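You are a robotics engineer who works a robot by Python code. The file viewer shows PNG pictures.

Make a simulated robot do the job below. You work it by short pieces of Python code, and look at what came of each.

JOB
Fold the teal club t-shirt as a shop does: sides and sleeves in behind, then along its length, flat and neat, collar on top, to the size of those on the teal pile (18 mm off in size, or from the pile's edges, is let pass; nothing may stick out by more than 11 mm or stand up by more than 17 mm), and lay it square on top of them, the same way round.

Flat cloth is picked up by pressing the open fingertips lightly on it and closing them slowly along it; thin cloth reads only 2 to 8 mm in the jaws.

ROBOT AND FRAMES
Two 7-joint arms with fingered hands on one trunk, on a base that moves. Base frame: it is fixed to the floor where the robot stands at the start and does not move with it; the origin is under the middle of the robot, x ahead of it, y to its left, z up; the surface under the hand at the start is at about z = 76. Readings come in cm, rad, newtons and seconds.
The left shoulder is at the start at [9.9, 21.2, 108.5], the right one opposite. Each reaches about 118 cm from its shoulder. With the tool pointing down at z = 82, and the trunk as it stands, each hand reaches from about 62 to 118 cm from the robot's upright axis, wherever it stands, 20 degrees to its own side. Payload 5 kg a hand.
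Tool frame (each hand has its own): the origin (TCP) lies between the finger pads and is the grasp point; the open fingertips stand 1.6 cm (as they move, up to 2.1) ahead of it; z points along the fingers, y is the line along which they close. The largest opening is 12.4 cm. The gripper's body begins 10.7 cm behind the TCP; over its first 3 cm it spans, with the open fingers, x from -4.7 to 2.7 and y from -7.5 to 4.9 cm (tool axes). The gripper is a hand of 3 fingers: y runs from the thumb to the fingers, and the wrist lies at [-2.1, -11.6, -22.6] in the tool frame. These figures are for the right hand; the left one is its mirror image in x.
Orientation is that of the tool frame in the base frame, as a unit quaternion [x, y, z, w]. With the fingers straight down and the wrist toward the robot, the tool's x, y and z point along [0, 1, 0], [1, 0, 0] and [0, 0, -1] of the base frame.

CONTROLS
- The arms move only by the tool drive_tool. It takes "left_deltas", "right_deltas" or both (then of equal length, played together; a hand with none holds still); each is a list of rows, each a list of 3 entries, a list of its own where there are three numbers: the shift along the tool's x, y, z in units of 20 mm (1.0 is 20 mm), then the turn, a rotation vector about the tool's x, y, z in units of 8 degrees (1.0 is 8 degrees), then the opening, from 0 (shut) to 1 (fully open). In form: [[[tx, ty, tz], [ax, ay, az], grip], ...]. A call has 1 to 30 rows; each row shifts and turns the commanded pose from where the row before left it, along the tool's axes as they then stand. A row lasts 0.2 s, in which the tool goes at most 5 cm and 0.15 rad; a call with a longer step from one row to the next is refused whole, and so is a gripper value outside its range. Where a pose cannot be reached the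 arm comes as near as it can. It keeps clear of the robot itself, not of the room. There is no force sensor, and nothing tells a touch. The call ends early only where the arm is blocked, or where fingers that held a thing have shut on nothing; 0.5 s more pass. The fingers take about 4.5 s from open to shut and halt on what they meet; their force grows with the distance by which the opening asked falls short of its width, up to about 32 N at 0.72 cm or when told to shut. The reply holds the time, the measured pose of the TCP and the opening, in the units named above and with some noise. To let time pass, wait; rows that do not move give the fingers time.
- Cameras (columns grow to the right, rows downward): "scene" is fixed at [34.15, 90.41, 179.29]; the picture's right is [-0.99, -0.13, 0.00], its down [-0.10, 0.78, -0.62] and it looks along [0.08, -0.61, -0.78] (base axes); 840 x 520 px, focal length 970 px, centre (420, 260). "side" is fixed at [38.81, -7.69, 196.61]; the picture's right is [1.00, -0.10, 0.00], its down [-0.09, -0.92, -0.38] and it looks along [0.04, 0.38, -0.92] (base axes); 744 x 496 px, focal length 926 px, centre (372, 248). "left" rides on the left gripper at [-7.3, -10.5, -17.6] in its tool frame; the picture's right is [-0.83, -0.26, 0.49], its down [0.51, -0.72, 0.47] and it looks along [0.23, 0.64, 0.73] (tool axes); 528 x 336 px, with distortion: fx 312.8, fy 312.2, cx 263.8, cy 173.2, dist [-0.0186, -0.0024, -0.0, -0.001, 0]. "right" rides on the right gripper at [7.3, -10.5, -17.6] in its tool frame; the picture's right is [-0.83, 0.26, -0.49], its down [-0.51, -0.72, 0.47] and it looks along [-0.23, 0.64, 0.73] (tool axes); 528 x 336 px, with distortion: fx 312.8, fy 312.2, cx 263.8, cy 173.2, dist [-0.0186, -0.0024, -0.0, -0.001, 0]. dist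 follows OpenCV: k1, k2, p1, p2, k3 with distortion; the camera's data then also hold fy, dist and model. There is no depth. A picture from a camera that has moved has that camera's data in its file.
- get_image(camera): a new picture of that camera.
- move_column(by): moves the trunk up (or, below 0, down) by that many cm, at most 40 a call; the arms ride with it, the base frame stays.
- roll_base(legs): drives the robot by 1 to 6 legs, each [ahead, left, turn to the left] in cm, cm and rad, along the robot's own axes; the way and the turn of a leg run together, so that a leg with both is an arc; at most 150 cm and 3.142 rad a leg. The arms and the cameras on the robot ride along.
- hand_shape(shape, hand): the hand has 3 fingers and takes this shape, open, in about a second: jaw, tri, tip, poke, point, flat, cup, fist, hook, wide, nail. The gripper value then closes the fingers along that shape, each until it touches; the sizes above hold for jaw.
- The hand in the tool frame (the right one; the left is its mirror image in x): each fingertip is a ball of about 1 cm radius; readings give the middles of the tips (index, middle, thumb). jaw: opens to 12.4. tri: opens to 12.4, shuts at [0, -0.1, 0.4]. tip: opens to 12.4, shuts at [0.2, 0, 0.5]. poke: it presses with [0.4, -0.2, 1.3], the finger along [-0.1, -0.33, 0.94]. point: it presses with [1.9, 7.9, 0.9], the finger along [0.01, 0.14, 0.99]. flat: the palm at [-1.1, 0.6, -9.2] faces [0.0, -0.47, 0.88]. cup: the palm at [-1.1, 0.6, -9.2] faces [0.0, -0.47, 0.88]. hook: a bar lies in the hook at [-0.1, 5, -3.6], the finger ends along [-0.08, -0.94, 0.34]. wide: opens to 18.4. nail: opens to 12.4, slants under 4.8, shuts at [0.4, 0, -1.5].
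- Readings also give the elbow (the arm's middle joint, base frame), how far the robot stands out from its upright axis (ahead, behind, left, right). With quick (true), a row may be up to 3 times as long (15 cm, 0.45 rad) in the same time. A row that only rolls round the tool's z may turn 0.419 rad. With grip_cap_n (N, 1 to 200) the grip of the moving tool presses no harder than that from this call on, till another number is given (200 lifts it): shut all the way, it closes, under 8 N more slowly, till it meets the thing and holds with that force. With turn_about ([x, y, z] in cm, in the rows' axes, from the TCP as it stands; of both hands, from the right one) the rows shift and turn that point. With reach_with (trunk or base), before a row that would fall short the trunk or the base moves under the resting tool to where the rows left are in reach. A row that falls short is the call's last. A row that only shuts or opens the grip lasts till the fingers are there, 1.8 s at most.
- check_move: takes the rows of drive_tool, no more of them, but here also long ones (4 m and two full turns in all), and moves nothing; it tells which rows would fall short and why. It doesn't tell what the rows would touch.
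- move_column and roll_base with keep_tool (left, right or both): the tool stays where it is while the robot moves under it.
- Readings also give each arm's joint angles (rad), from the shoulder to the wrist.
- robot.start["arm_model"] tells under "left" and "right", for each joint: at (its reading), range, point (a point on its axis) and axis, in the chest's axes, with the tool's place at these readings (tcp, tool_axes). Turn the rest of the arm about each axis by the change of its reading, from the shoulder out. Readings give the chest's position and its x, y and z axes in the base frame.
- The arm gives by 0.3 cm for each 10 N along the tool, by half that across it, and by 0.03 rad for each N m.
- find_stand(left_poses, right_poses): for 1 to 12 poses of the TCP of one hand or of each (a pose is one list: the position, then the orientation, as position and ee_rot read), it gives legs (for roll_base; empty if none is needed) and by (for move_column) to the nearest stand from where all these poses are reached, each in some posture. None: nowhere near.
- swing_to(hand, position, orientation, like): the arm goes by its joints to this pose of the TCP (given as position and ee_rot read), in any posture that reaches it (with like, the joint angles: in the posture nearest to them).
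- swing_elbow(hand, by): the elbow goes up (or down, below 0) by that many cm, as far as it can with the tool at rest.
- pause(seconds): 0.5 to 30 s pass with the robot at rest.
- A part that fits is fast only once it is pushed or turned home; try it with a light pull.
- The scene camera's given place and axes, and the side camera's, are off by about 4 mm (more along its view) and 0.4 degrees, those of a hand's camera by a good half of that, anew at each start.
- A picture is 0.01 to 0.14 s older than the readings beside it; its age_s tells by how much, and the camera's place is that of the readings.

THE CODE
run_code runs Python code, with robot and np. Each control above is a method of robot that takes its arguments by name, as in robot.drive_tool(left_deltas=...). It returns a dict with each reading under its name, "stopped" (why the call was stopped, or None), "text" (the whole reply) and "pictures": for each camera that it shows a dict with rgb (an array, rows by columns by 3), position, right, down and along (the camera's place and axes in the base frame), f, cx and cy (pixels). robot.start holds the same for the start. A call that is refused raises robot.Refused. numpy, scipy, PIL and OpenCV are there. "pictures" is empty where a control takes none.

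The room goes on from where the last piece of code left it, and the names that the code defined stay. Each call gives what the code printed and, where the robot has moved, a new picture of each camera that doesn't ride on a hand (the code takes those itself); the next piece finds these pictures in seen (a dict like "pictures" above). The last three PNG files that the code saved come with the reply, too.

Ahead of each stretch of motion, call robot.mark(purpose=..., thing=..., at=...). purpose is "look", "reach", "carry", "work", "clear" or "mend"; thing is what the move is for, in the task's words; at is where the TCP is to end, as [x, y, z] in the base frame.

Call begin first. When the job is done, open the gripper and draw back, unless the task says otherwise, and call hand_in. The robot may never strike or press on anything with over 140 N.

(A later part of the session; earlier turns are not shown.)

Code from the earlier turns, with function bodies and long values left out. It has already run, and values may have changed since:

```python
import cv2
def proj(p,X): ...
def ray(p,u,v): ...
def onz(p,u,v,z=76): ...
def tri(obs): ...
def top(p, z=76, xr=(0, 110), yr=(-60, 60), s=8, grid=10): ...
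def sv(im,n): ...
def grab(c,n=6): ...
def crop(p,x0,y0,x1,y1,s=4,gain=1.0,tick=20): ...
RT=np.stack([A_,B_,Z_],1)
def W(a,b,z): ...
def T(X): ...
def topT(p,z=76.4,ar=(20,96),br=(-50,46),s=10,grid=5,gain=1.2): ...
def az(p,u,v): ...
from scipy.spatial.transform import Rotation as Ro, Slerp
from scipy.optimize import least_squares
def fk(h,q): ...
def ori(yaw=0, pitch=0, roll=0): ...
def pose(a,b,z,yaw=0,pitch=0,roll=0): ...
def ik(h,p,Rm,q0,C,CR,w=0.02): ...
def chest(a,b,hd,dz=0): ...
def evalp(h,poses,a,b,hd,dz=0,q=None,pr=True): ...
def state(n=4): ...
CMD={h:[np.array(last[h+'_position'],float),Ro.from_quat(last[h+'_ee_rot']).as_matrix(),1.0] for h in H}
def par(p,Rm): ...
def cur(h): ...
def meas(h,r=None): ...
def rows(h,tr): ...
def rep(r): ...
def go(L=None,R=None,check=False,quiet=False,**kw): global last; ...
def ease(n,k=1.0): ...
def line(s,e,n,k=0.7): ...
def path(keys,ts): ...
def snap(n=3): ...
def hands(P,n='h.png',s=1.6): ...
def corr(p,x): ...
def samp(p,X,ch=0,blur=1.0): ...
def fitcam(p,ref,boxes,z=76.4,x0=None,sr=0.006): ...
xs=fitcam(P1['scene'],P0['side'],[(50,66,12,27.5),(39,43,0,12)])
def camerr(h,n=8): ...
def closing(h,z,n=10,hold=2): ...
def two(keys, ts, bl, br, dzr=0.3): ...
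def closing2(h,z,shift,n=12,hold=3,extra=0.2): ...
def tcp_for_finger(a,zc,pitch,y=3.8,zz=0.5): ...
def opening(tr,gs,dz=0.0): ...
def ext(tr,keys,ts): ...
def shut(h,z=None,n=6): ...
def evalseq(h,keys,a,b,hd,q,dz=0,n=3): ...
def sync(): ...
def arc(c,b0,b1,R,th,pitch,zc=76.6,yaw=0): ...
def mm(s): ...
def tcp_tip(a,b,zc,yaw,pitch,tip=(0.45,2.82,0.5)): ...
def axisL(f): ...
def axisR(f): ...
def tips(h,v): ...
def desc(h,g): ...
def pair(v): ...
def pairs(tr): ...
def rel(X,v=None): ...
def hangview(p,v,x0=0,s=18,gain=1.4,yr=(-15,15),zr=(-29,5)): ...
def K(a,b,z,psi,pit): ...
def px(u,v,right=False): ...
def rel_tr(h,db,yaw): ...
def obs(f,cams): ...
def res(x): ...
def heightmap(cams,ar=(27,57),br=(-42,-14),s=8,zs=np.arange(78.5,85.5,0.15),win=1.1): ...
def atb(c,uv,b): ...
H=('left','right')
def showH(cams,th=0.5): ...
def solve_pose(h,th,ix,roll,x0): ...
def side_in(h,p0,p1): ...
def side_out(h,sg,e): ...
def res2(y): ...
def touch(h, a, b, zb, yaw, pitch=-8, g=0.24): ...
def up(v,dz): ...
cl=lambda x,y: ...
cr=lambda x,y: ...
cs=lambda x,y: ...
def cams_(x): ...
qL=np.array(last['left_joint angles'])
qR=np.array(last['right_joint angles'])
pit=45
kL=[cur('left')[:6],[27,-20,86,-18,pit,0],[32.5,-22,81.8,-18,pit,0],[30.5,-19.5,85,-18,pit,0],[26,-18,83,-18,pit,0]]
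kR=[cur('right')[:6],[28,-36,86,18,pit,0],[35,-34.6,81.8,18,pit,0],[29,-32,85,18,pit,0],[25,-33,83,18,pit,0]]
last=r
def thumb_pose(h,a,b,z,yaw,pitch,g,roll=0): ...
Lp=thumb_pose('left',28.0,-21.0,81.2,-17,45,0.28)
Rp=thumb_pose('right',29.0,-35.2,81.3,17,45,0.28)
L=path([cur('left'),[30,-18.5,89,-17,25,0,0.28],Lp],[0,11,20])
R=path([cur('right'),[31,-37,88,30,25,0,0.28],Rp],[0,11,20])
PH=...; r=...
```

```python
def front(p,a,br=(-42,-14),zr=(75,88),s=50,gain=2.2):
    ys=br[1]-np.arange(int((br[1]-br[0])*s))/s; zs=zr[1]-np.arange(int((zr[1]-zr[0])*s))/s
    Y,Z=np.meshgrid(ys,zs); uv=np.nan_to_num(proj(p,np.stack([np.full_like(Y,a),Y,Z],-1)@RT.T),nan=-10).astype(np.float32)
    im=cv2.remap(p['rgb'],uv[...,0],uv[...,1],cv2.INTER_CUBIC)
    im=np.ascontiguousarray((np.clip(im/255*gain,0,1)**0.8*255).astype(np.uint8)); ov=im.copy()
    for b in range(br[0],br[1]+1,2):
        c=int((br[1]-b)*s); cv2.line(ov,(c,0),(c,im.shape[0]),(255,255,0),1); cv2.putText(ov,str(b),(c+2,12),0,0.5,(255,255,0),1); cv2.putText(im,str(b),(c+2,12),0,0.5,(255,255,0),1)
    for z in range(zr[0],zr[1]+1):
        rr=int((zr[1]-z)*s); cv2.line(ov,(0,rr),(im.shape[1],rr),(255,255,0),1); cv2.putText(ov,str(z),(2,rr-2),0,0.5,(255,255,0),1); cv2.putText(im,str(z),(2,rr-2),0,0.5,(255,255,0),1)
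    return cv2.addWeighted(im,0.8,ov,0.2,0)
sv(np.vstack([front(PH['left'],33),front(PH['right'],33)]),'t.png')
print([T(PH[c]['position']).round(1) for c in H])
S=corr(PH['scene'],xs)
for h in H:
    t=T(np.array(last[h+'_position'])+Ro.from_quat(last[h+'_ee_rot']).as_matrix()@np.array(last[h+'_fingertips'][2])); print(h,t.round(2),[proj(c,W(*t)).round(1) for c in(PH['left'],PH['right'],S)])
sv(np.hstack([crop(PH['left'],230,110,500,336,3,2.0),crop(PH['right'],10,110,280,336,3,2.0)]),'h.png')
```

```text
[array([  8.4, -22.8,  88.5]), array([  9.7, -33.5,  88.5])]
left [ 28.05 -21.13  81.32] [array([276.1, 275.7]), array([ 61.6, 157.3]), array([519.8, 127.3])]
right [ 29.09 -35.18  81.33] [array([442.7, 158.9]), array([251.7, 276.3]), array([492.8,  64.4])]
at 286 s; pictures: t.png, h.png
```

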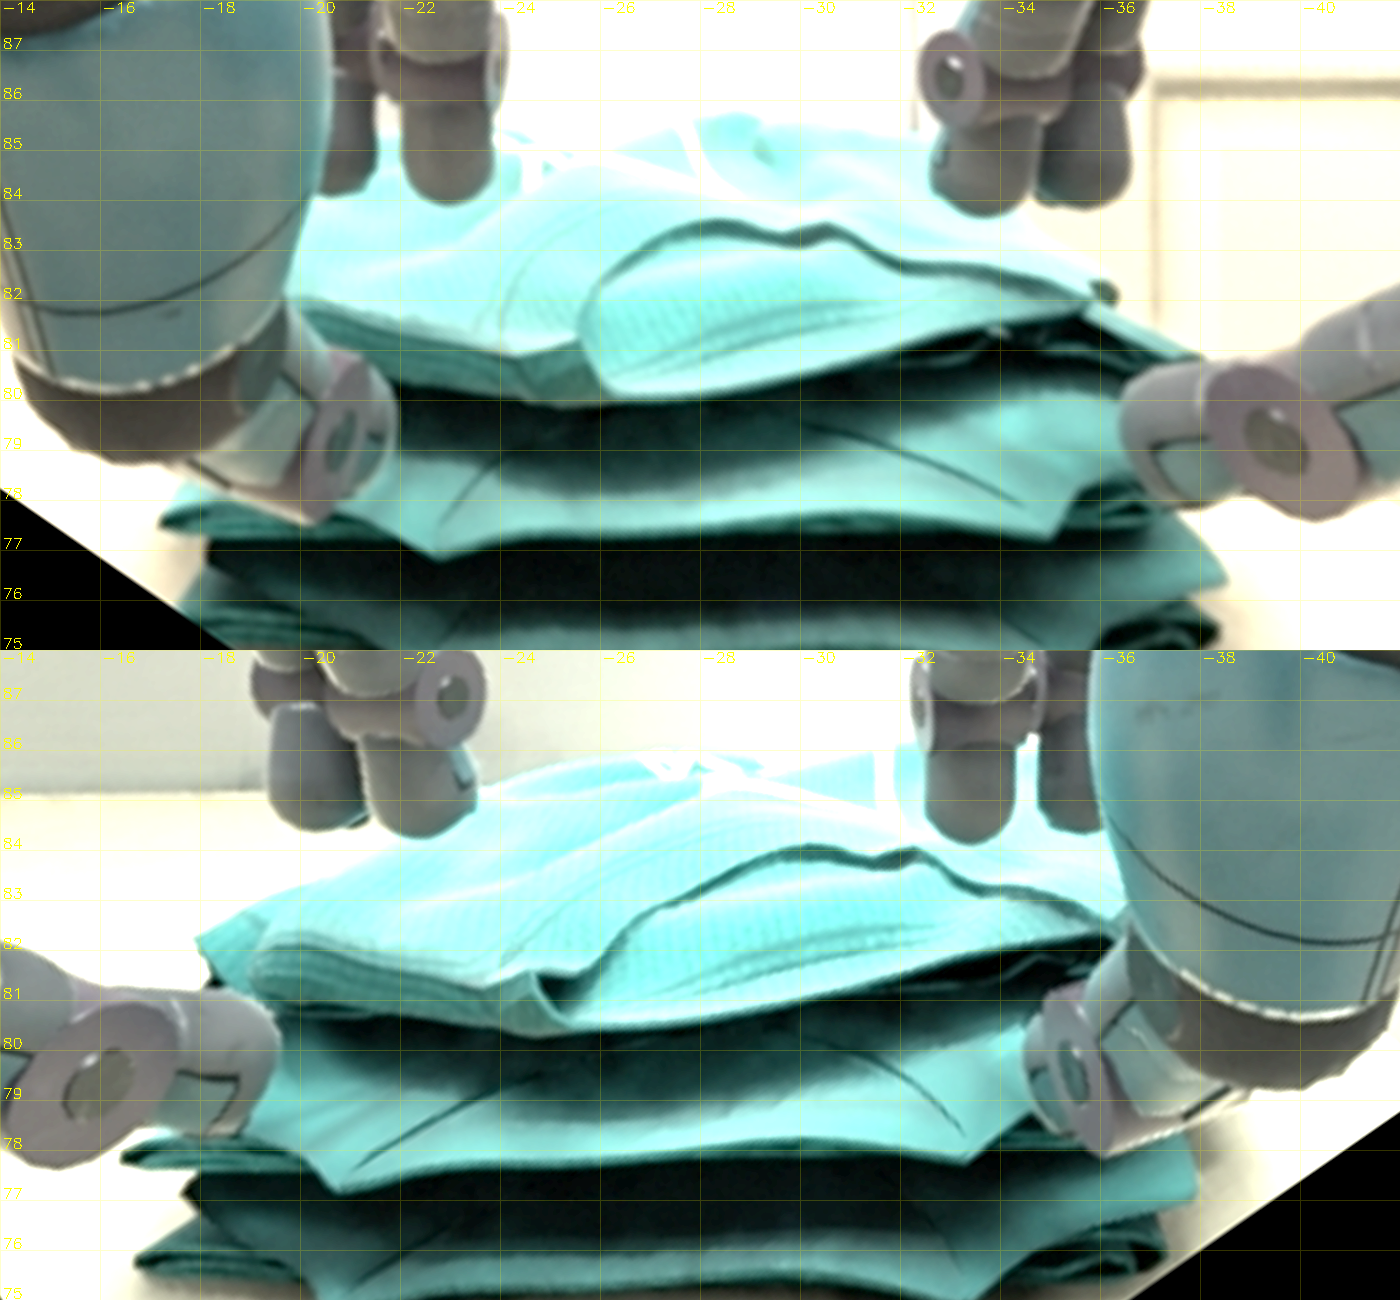

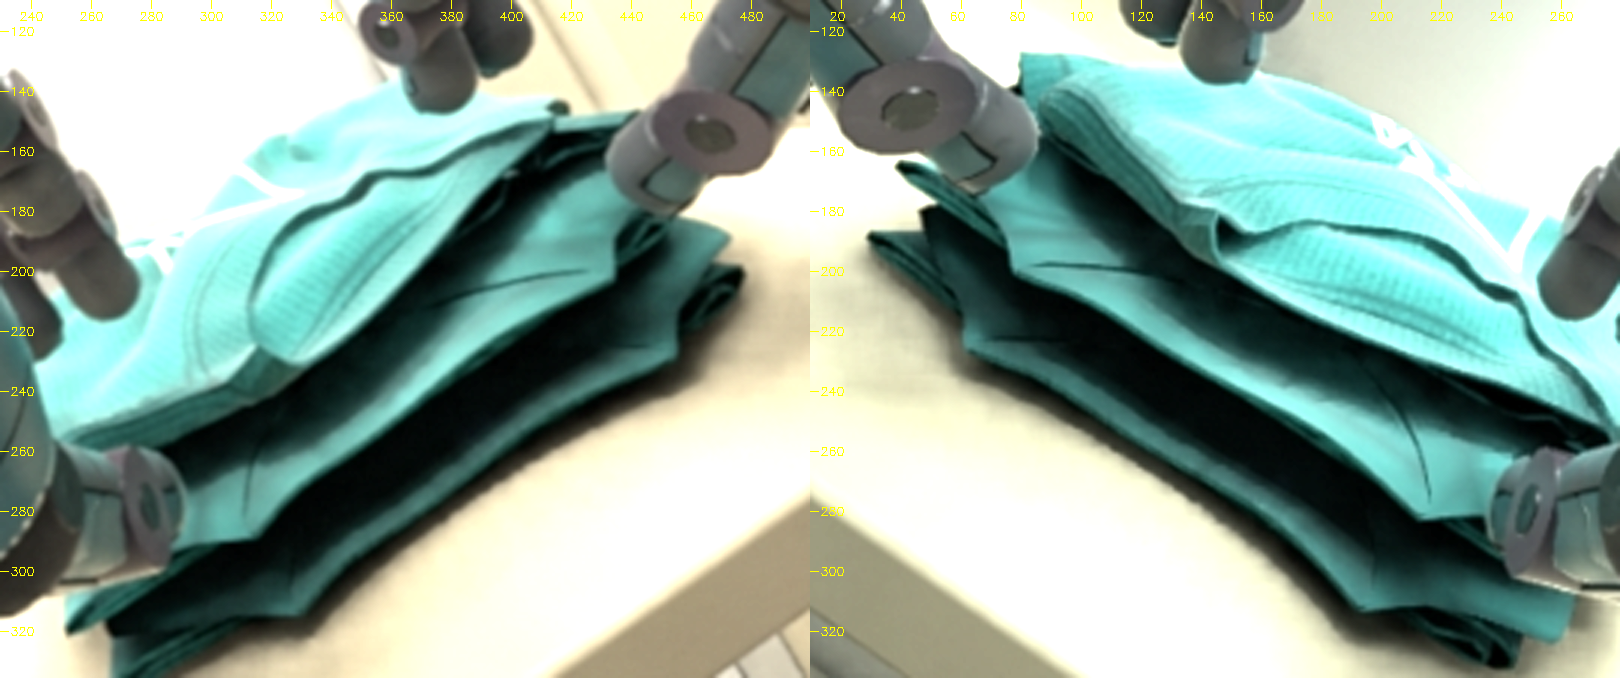

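```python
cl=lambda x,y:(230+x/3-.5,110+y/3-.5); cr=lambda x,y:(10+(x-810)/3-.5,110+y/3-.5); cs=lambda x,y:(340+x/6-.5,30+y/6-.5)
KP={'pileR':((29.87,-33.49,78.59),(615,275),(1422,518)),'pileR2':((29.09,-33.39,76.49),(676,353),(1365,610)),'pileL':((29.23,-22.85,78.4),(250,538),(1016,273)),'colR':((34.09,-36.42,81.58),(556,118),None),'hemL':((34.07,-17.22,81.29),None,(1020,53)),'pileL2':((28.9,-22.9,76.35),(300,613),(967,350))}
def res3(x):
    cams=(corr(PH['left'],x[:6]),corr(PH['right'],x[6:])); o=[]
    for X,l,r_ in KP.values():
        for c,k,p in zip(cams,(cl,cr),(l,r_)):
            if p: o+=list((proj(c,W(*X))-k(*p))/1.5)
    return np.r_[o,x[[0,1,2,6,7,8]]/0.4,x[[3,4,5,9,10,11]]/0.008]
sol=least_squares(res3,np.zeros(12)); xh=sol.x; print(xh.round(3),sol.fun[:20].round(1))
cams=(corr(PH['left'],xh[:6]),corr(PH['right'],xh[6:]),S)
for n,f in{'thumbL':((140,505),(993,143),(1068,600)),'thumbR':((650,166),(1533,505),(918,235)),'idxL':((106,286),(1221,48),None),'idxR':((440,78),(1573,286),(798,172))}.items():
    X,e=tri(obs(f,cams)); print(n,T(X).round(2),np.round(e,1).tolist())
for h in H: print(h,[T(np.array(last[h+'_position'])+Ro.from_quat(last[h+'_ee_rot']).as_matrix()@np.array(t)).round(2) for t in last[h+'_fingertips']])
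```

```text
[ 0.197 -0.157 -0.382 -0.007 -0.001  0.004 -0.123 -0.029 -0.499 -0.001  0.005 -0.003] [-0.4 -0.1  0.6  0.3 -0.5  0.7 -0.7 -0.3  0.5 -0.4  0.2 -0.3 -0.6 -0.8  0.5  0.3  1.   0.6 -0.6  0.4]
thumbL [ 28.38 -21.27  80.81] [[0.7, -1.6], [-2.4, -0.2], [-0.4, -0.0]]
thumbR [ 29.12 -35.22  80.54] [[0.8, 0.5], [-0.5, -0.7], [-0.2, -0.4]]
idxL [ 31.82 -23.06  84.69] [[-0.5, -0.8], [-0.5, 0.8]]
idxR [ 32.73 -33.5   84.41] [[0.0, 0.0], [0.5, -0.2], [-0.0, 0.2]]
left [array([ 31.55, -23.01,  85.13]), array([ 32.21, -20.7 ,  85.1 ]), array([ 28.05, -21.13,  81.32])]
right [array([ 32.6 , -33.27,  85.12]), array([ 33.37, -35.58,  85.19]), array([ 29.09, -35.18,  81.33])]
at 286 s; pictures: none, as the robot has not moved
```

```python
def tp(h,a,b,z,yaw,pitch,g,gg=None):
    # thumb ball centre given in the scene frame
    d={'left':(-0.3,0.1,0.45),'right':(-0.08,0.1,0.68)}[h]
    v=thumb_pose(h,a+d[0],b+d[1],z+d[2],yaw,pitch,g if gg is None else gg); v[6]=g; return v
yw,pt=24,20
k1=tp('right',31.2,-35.4,81.9,yw,pt+4,0.3); k2=tp('right',32.35,-35.0,80.9,yw,pt,0.3)
R=path([cur('right'),k1,k2],[0,9,15])
L=line(cur('left'),cur('left')+[0,1.5,0.5,-3,0,0,0],15)
r=go(L,R,check=True)
if 'every row is in reach' in r['text']:
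    robot.mark(purpose='mend',thing='teal club t-shirt, pinch the collar at its right end',at=list(W(*k2[:3])))
    r=go(None,R)
    PI=snap(6)
    sv(np.hstack([crop(PI['left'],230,70,500,296,3,1.7),crop(PI['right'],60,110,330,336,3,1.7)]),'h.png')
    sv(crop(PI['scene'],380,10,560,160,7,1.7),'s.png')
```

```text
every row is in reach
left fingertips at the last pose, as now bent (base frame): [[36.4, -11.6, 85.5], [36.5, -9.2, 85.5], [32.4, -10.6, 81.8]]
right fingertips at the last pose, as now bent (base frame): [[44.5, -20.1, 83.4], [46.2, -21.9, 83.5], [41.1, -24.1, 81.6]]
t 289.6 stopped None
left cmd [ 29.71 -21.52  83.41 -17.    45.     0.     0.28] 
   meas [ 29.65 -21.56  83.49 -16.82  45.23  -0.12] w 3.43 tips [[-0.82, 2.74, 0.45], [1.59, 2.69, 0.44], [-0.03, -2.71, 0.36]] 
   q [1.34, 0.099, -2.033, 1.92, -0.616, -1.518, 1.773] elb [ 16.  29. 103.]
right cmd [ 34.7  -33.82  82.87  24.    20.     0.     0.3 ] 
   meas [ 34.72 -33.82  82.99  24.21  20.21  -0.15] w 3.52 tips [[0.76, 2.81, 0.56], [-1.61, 2.9, 0.54], [0.06, -2.87, 0.4]] 
   q [1.452, 1.628, -1.932, 2.18, -0.613, -0.436, 1.95] elb [ -4. -69. 129.]
at 290 s; pictures: scene, side, h.png, s.png
```

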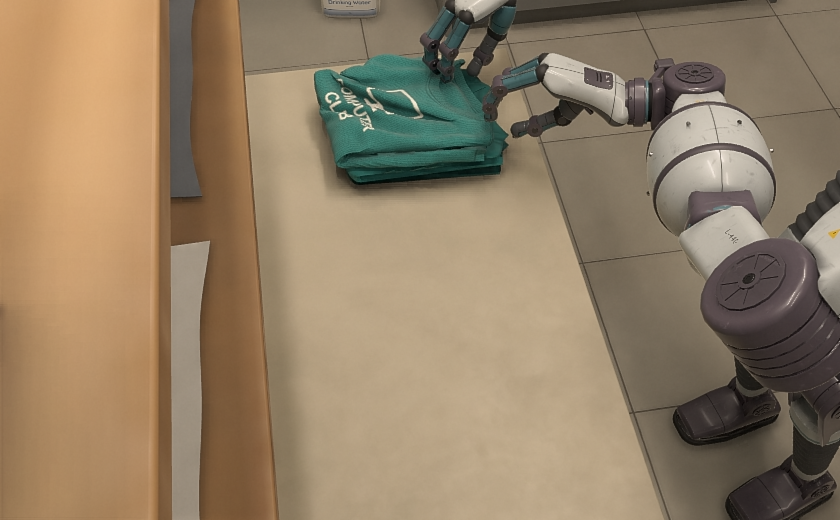

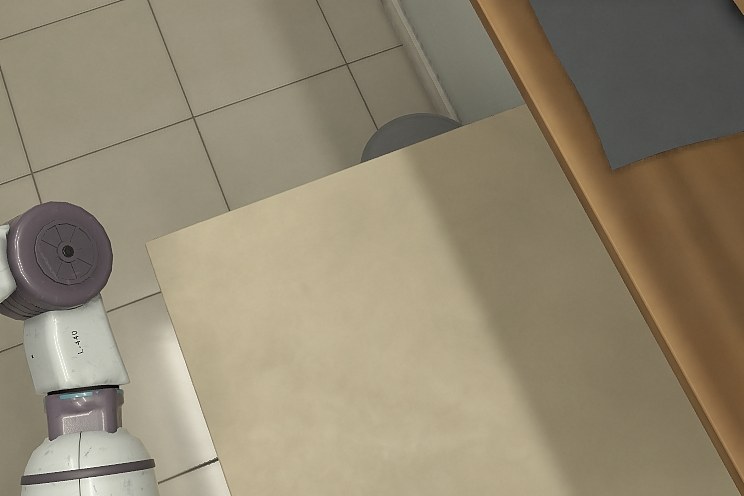

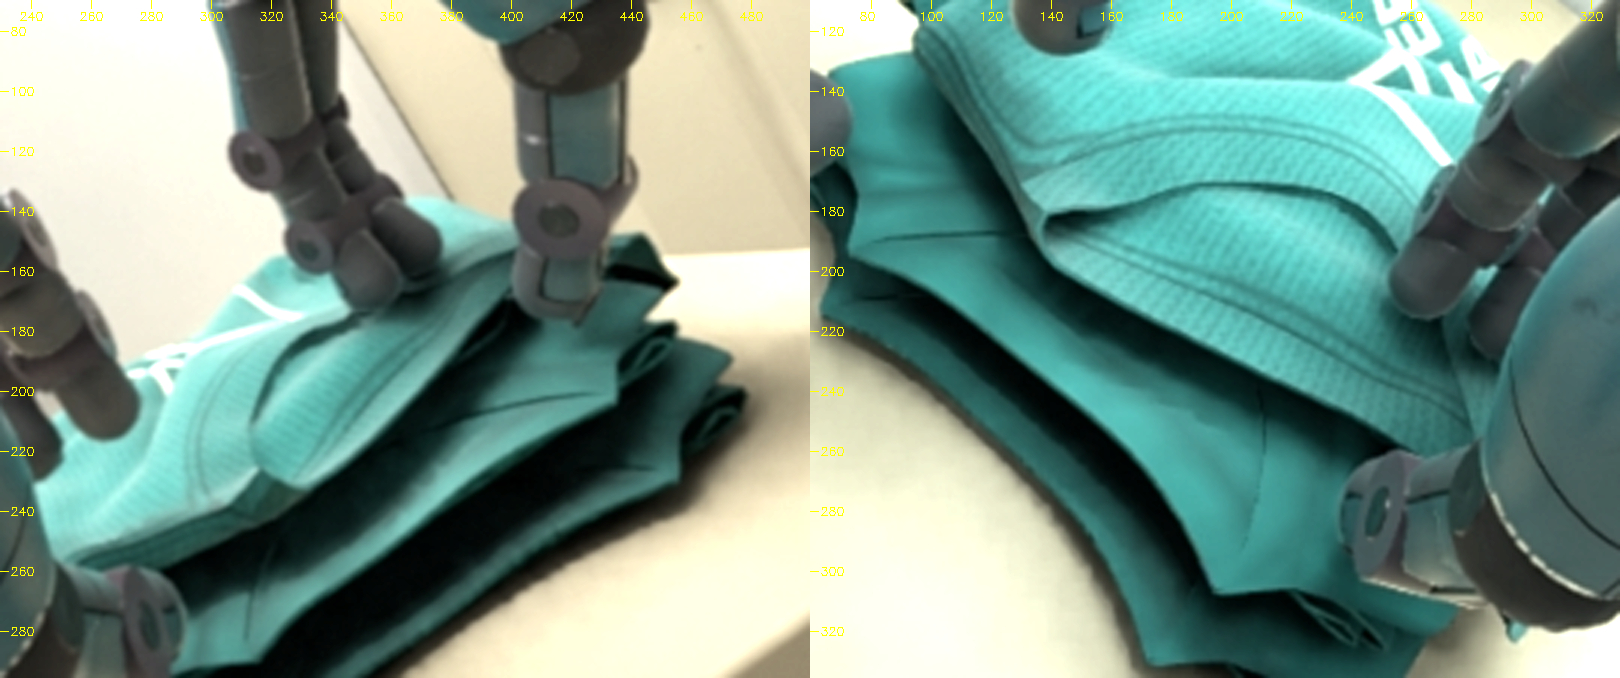

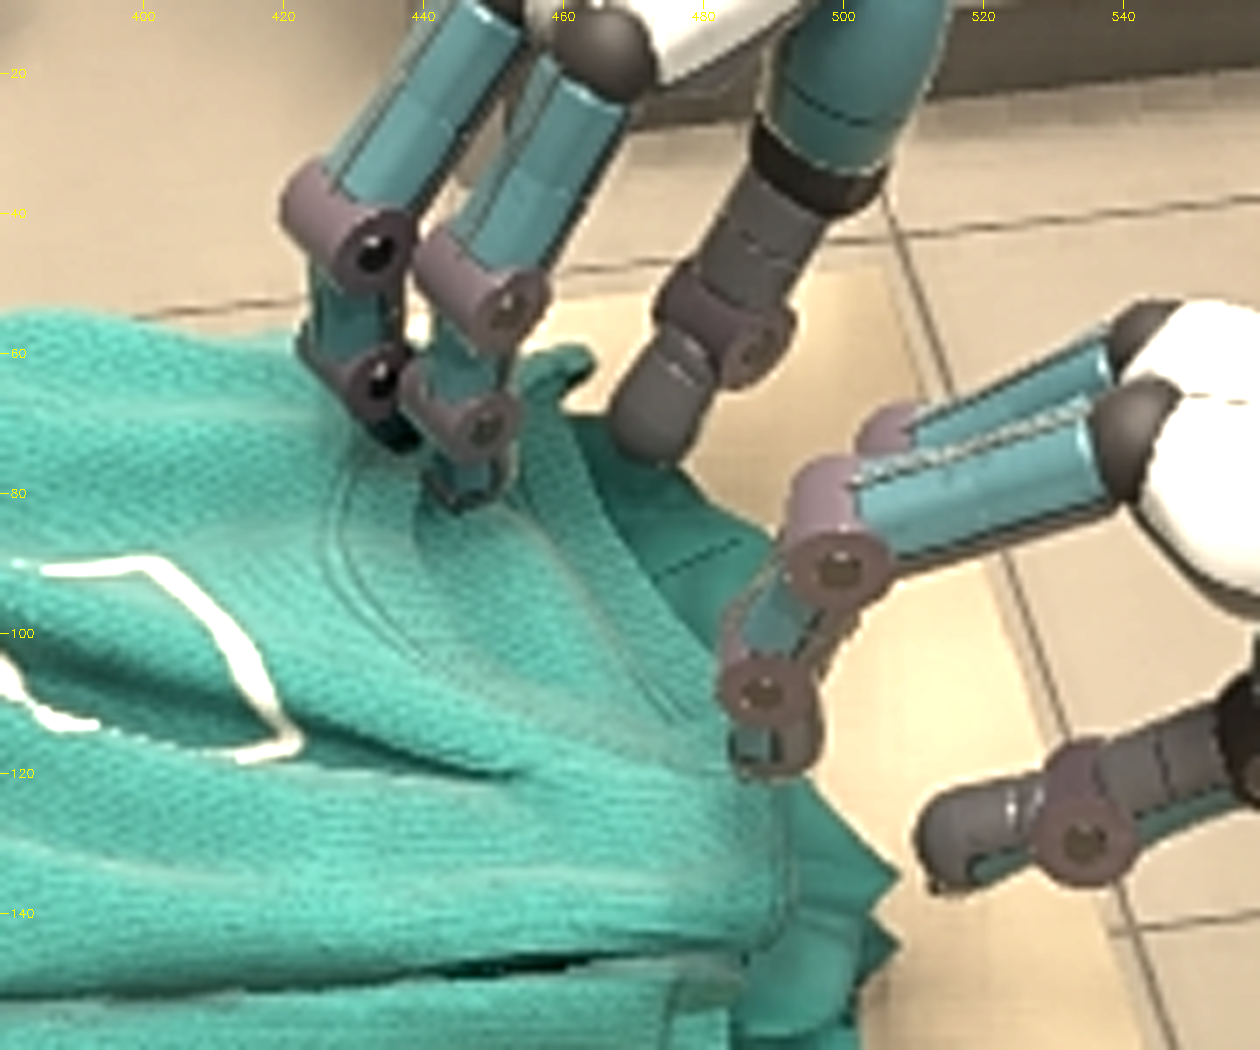

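```python
S=corr(PI['scene'],xs); CL=corr(PI['left'],xh[:6])
X,e=tri([(CL,414.5,161.2),(S,472.6,69.5)]); th=T(X); print(th.round(2),e)
dz=float(np.clip(80.6-th[2],-0.6,0))
gs=[0.3,0.3,0.27,0.235,0.2,0.165,0.13,0,0,0]; gg=[0.3,0.3,0.28,0.25,0.215,0.18,0.145,0.09,0.05,0.04]
fw=np.array([0.1,0.3,0.5,0.65,0.8,0.9,1,1,1,1])
R=np.array([tp('right',32.35+1.05*f,-35.0+0.3*f,80.9+dz*min(1,(i+1)/2),yw,pt,g_,g2) for i,(f,g_,g2) in enumerate(zip(fw,gs,gg))])
r=go(None,R)
PI=snap(4)
sv(np.hstack([crop(PI['left'],230,70,500,296,3,1.7),crop(PI['right'],60,110,330,336,3,1.7)]),'h.png')
sv(crop(PI['scene'],380,10,560,160,7,1.7),'s.png')
```

```text
[ 32.3  -34.9   81.06] [array([-0.1,  0.5]), array([-0.1, -0.3])]
t 292.8 stopped None
left cmd [ 29.71 -21.52  83.41 -17.    45.     0.     0.28] 
   meas [ 29.67 -21.54  83.49 -16.76  45.18  -0.06] w 3.43 tips [[-0.82, 2.74, 0.45], [1.59, 2.69, 0.44], [-0.03, -2.71, 0.36]] 
   q [1.34, 0.099, -2.033, 1.92, -0.616, -1.518, 1.773] elb [ 16.  29. 103.]
right cmd [ 34.38 -34.13  81.86  24.    20.     0.     0.  ] 
   meas [ 34.47 -34.13  82.    24.25  20.3   -0.37] w 0.57 tips [[0.72, 0.99, 0.38], [-1.64, 1.1, 0.24], [-0.08, -0.45, 0.01]] 
   q [1.438, 1.62, -1.943, 2.164, -0.677, -0.445, 2.009] elb [ -3. -68. 129.]
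at 293 s; pictures: scene, side, h.png, s.png
```

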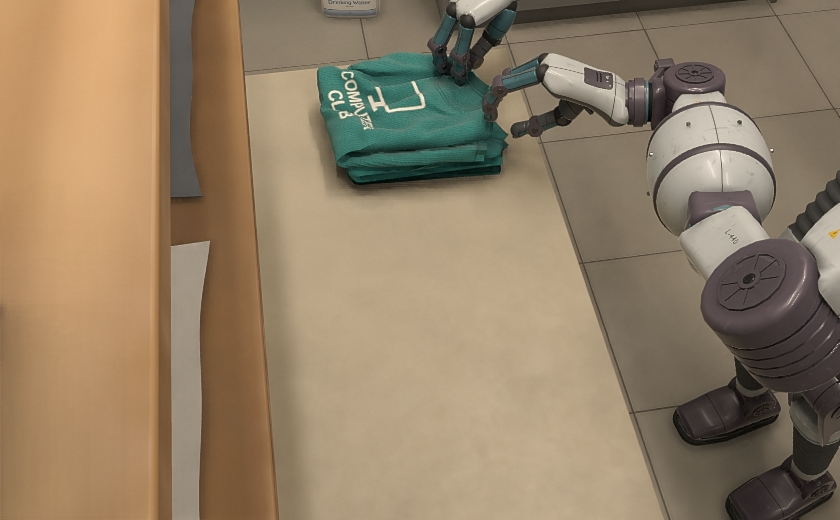

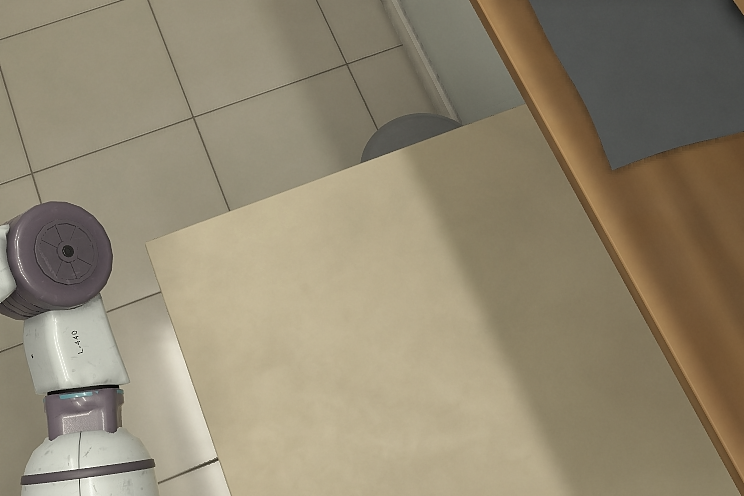

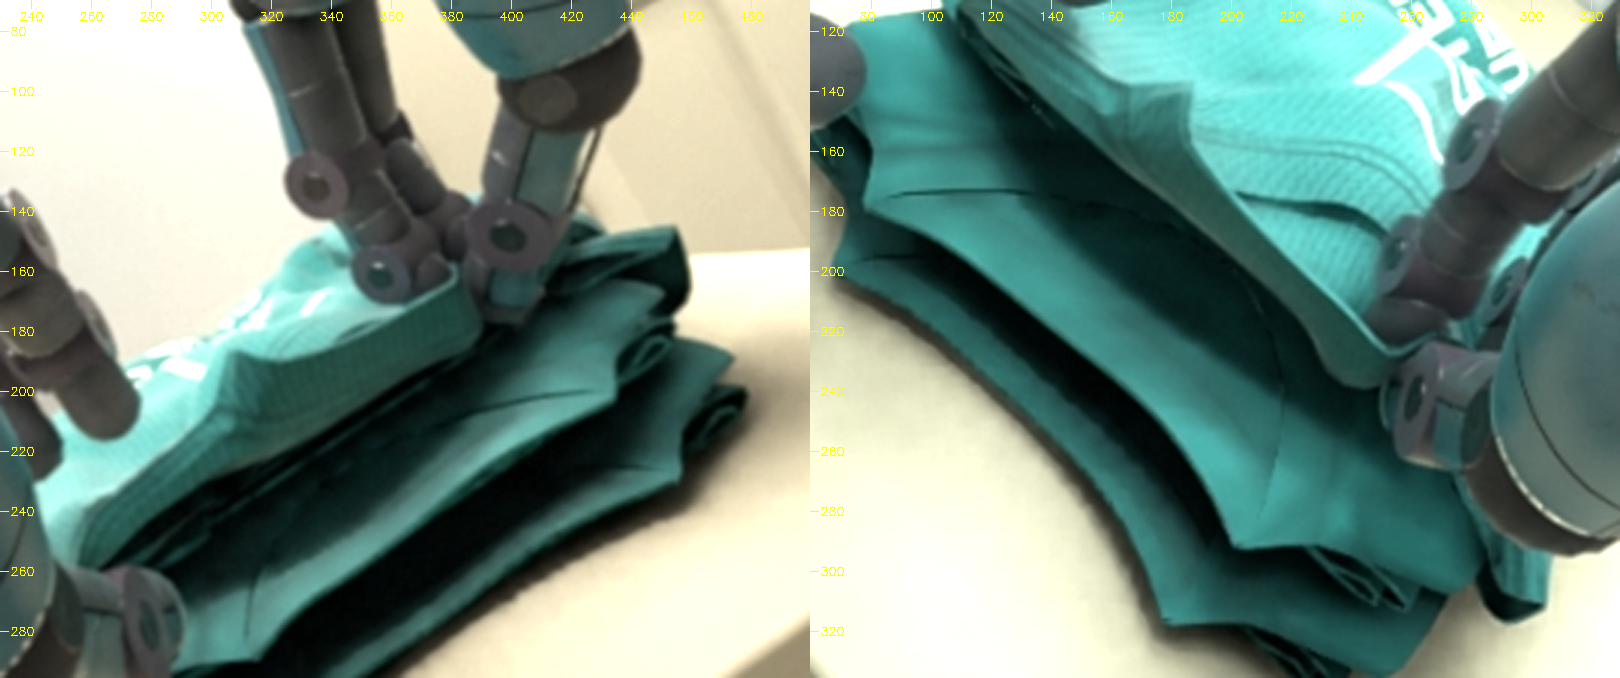

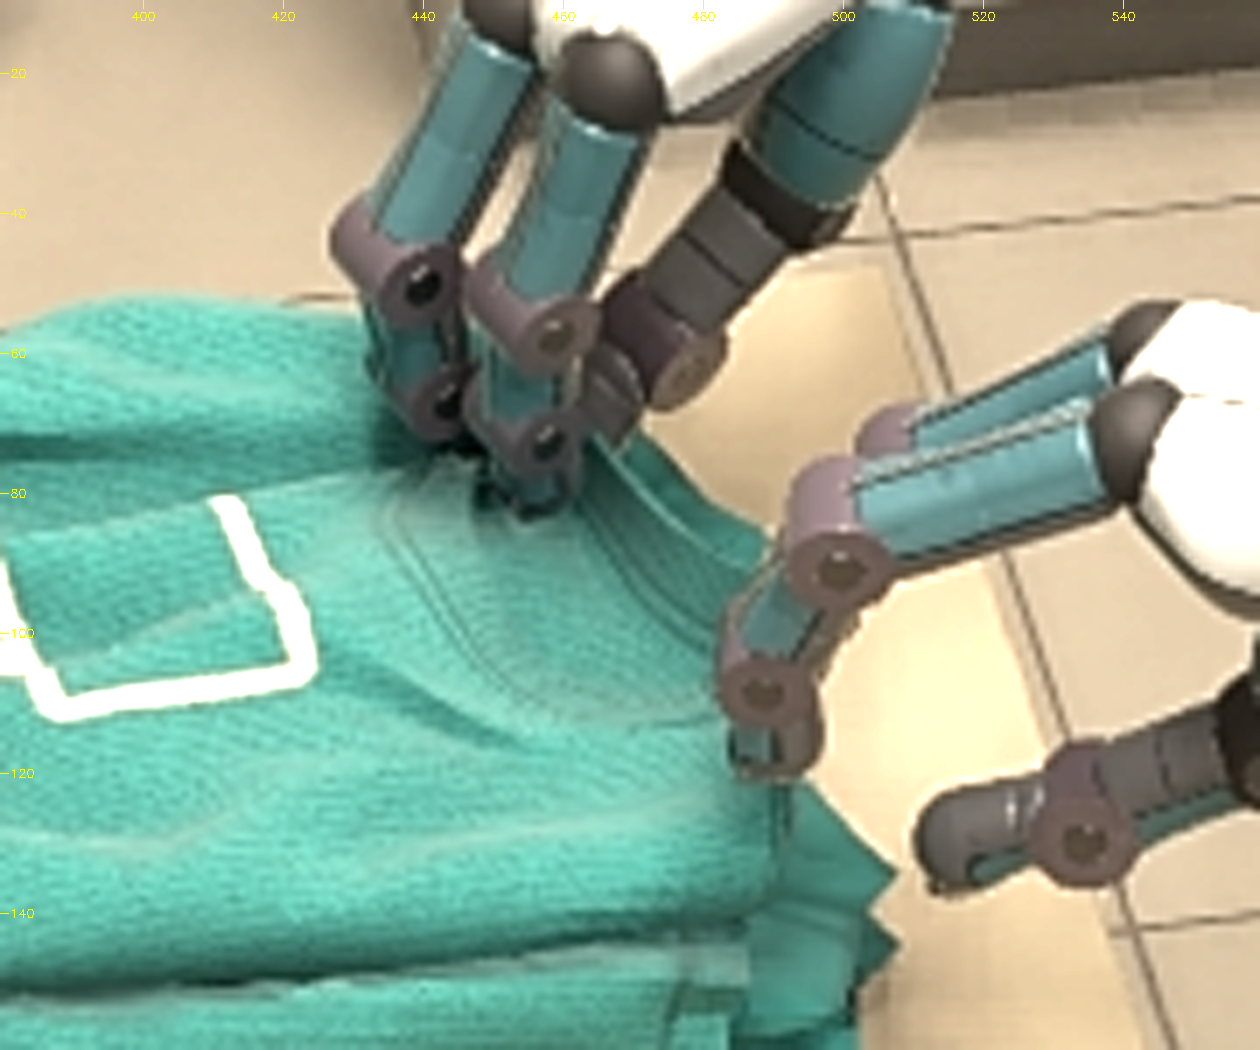

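```python
s=cur('right'); R=path([s,s+[-0.5,0.4,1.4,0,2,0,0],s+[-2.0,1.2,2.4,0,6,0,0]],[0,5,11])
r=go(None,R,check=True)
if 'every row is in reach' in r['text']:
    robot.mark(purpose='mend',thing='teal club t-shirt, draw the collar back',at=list(W(*R[-1,:3])))
    r=go(None,R)
    PJ=snap(6); hands(PJ)
    sv(np.hstack([crop(PJ['left'],230,70,500,296,3,1.7),crop(PJ['right'],30,70,300,296,3,1.7)]),'h.png')
    sv(crop(PJ['scene'],310,20,550,200,6,1.7),'s.png')
```

```text
every row is in reach
right fingertips at the last pose, as now bent (base frame): [[40.4, -21.0, 84.2], [42.7, -22.7, 84.3], [40.7, -22.5, 84.4]]
t 297.4 stopped None
left cmd [ 29.71 -21.52  83.41 -17.    45.     0.     0.28] 
   meas [ 29.66 -21.56  83.49 -16.82  45.23  -0.12] w 3.43 tips [[-0.82, 2.74, 0.45], [1.59, 2.69, 0.44], [-0.03, -2.71, 0.36]] 
   q [1.34, 0.099, -2.033, 1.92, -0.616, -1.518, 1.773] elb [ 16.  29. 103.]
right cmd [ 32.38 -32.93  84.26  24.    26.     0.     0.  ] 
   meas [ 32.43 -32.91  84.42  23.99  26.11  -0.36] w 0.0 tips [[1.09, 0.58, 0.43], [-1.73, 1.15, 0.61], [-0.24, -0.05, -0.07]] 
   q [1.424, 1.66, -1.977, 2.234, -0.89, -0.545, 2.162] elb [ -5. -69. 130.]
at 297 s; pictures: scene, side, h.png, s.png
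```

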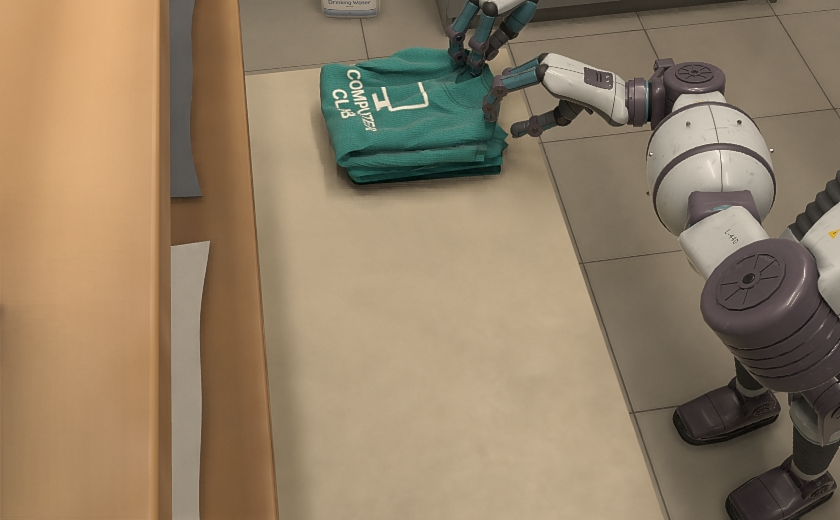

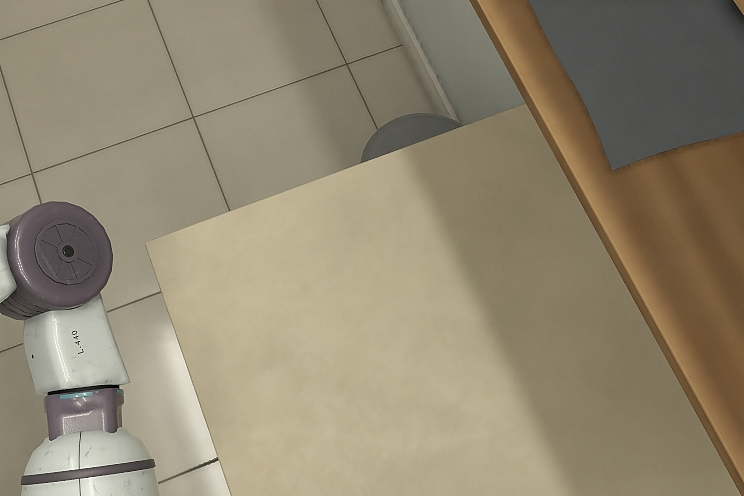

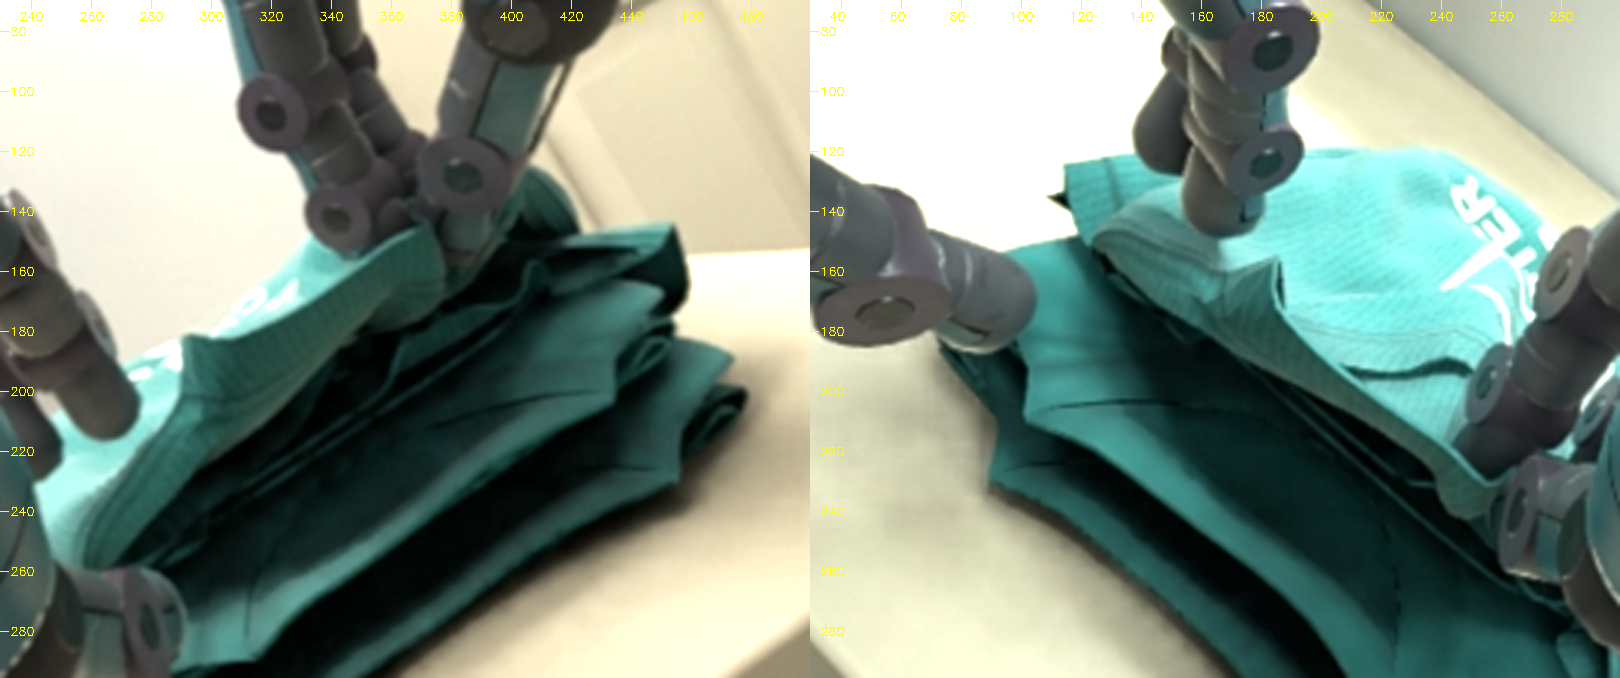

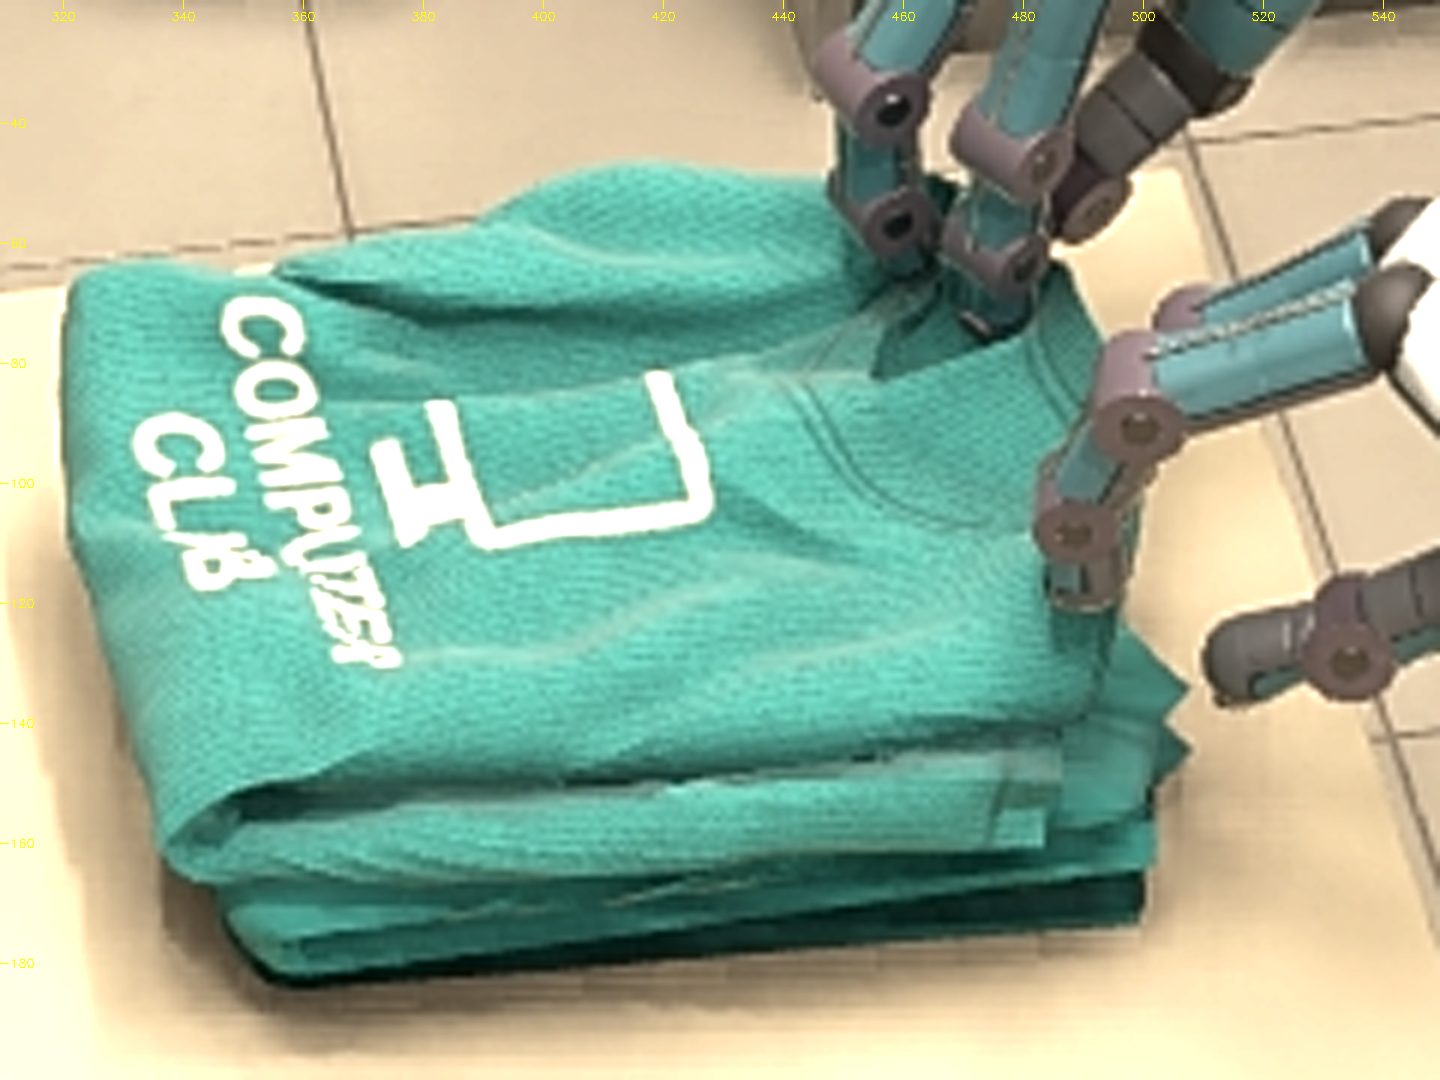

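```python
S=corr(PJ['scene'],xs)
cl=lambda x,y:(230+x/3-.5,70+y/3-.5); cr=lambda x,y:(30+(x-810)/3-.5,70+y/3-.5); cs=lambda x,y:(310+x/6-.5,20+y/6-.5)
KP={'pileR':((29.87,-33.49,78.59),(614,402),(1396,655)),'pileL':((29.23,-22.85,78.4),(262,660),(1030,420)),'hemL':((34.07,-17.22,81.29),None,(1065,163)),'pileL2':((28.9,-22.9,76.35),None,(988,487)),'pileR2':((29.09,-33.39,76.49),(678,482),None)}
def res3(x):
    cams=(corr(PJ['left'],x[:6]),corr(PJ['right'],x[6:])); o=[]
    for X,l,r_ in KP.values():
        for c,k,p in zip(cams,(cl,cr),(l,r_)):
            if p: o+=list((proj(c,W(*X))-k(*p))/1.5)
    return np.r_[o,(x-xh)[[0,1,2,6,7,8]]/0.3,(x-xh)[[3,4,5,9,10,11]]/0.006]
sol=least_squares(res3,xh); xj=sol.x; print(xj.round(3),sol.fun[:14].round(1))
cams=(corr(PJ['left'],xj[:6]),corr(PJ['right'],xj[6:]),S)
for n,f in{'shL':((88,555),(1095,240),(1085,705)),'neckL':((190,402),(1228,292),None),'colL':((188,335),(1278,260),None),'thumbL':((135,622),(985,300),(1243,660)),'idxL':((103,403),(1222,200),None)}.items():
    X,e=tri(obs(f,cams)); print(n,T(X).round(2),np.round(e,1).tolist())
sv(np.vstack([front(cams[0],32.5,gain=1.8),front(cams[1],32.5,gain=1.8)]),'t.png')
```

```text
[ 0.039 -0.09  -0.166 -0.006 -0.002  0.003 -0.877 -0.252 -0.445  0.019  0.015 -0.023] [ 0.7 -0.3 -3.4  6.9 -0.7  0.2  1.  -2.7  0.7 -1.2  2.  -3.3 -0.1 -0.1]
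shL [ 32.53 -20.33  81.24] [[0.5, 6.5], [3.2, -2.3], [0.2, -1.9]]
neckL [ 30.69 -24.92  83.78] [[3.7, 1.3], [-0.0, -4.0]]
colL [ 30.61 -25.66  85.25] [[2.6, 0.9], [-0.0, -3.0]]
thumbL [ 28.4  -21.13  80.89] [[2.3, 1.1], [1.7, -2.4], [0.5, 0.3]]
idxL [ 31.94 -23.08  84.77] [[2.3, 0.9], [-0.1, -2.6]]
at 297 s; pictures: t.png
```

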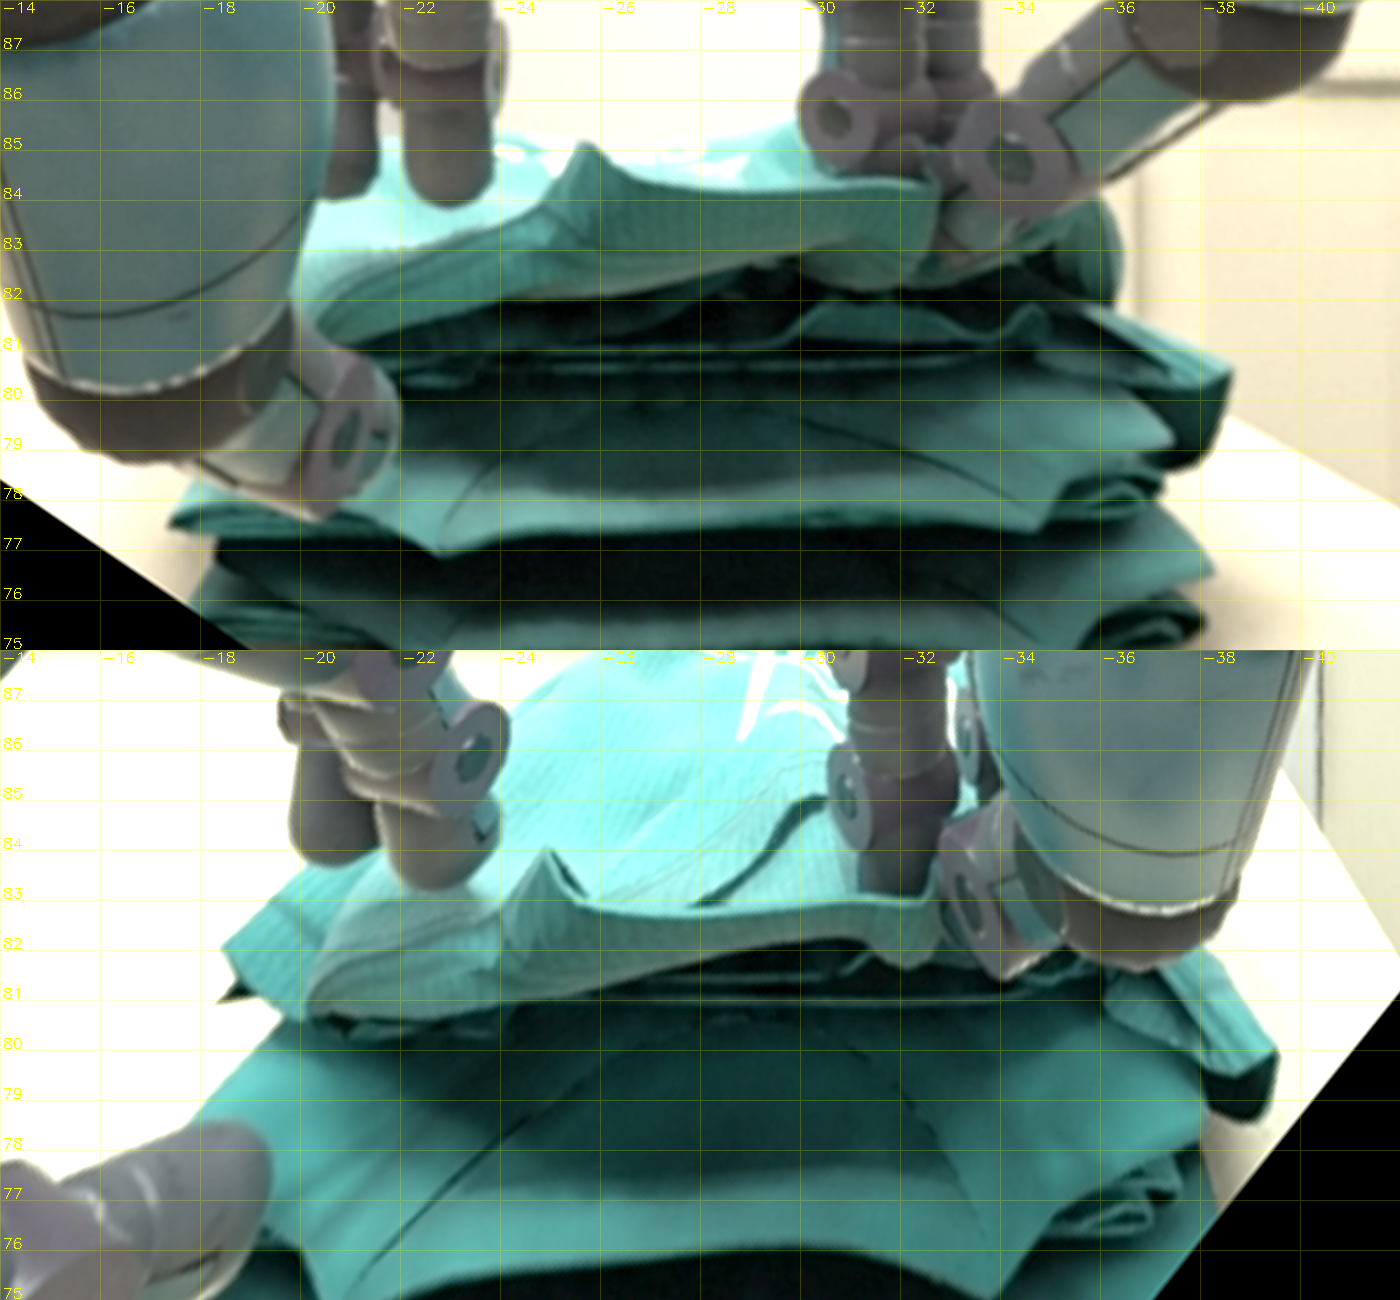

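```python
yl,pl=-11,45
k1=tp('left',29.9,-22.7,81.05,yl,pl,0.36); k2=tp('left',32.0,-23.0,81.15,yl,pl,0.36)
L1=path([cur('left'),k1,k2],[0,5,11])
gs=[0.32,0.28,0.24,0.2,0.165,0.13,0,0,0]; gg=[0.34,0.30,0.26,0.22,0.18,0.145,0.09,0.05,0.04]
L2=np.array([tp('left',32.0+0.15*i/8,-23.0,81.15+0.45*i/8,yl,pl,g_,g2) for i,(g_,g2) in enumerate(zip(gs,gg))])
L=np.vstack([L1,L2])
r=go(L,None,check=True)
if 'every row is in reach' in r['text']:
    robot.mark(purpose='mend',thing='teal club t-shirt, pinch the left shoulder',at=list(W(*L[-1,:3])))
    r=go(L,None)
    PK=snap(6)
    sv(np.hstack([crop(PK['left'],200,70,470,296,3,1.7),crop(PK['right'],60,70,330,296,3,1.7)]),'h.png')
    sv(crop(PK['scene'],310,20,550,200,6,1.7),'s.png')
```

```text
every row is in reach
left fingertips at the last pose, as now bent (base frame): [[40.2, -13.3, 84.9], [39.9, -10.9, 84.9], [36.1, -12.9, 81.1]]
t 301.9 stopped None
left cmd [ 32.58 -23.04  83.21 -11.    45.     0.     0.  ] 
   meas [ 32.58 -23.04  83.32 -11.05  45.14  -0.06] w 0.0 tips [[-0.89, 0.76, 0.57], [1.47, 0.6, 0.63], [0.0, -1.14, 0.58]] 
   q [1.311, 0.038, -1.977, 1.829, -0.581, -1.566, 1.759] elb [ 16.  26. 102.]
right cmd [ 32.38 -32.93  84.26  24.    26.     0.     0.  ] 
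   meas [ 32.46 -32.92  84.39  23.96  26.06  -0.25] w 0.0 tips [[1.09, 0.58, 0.43], [-1.72, 1.15, 0.6], [-0.24, -0.05, -0.07]] 
   q [1.426, 1.662, -1.974, 2.236, -0.89, -0.543, 2.161] elb [ -5. -69. 130.]
at 303 s; pictures: scene, side, h.png, s.png
```

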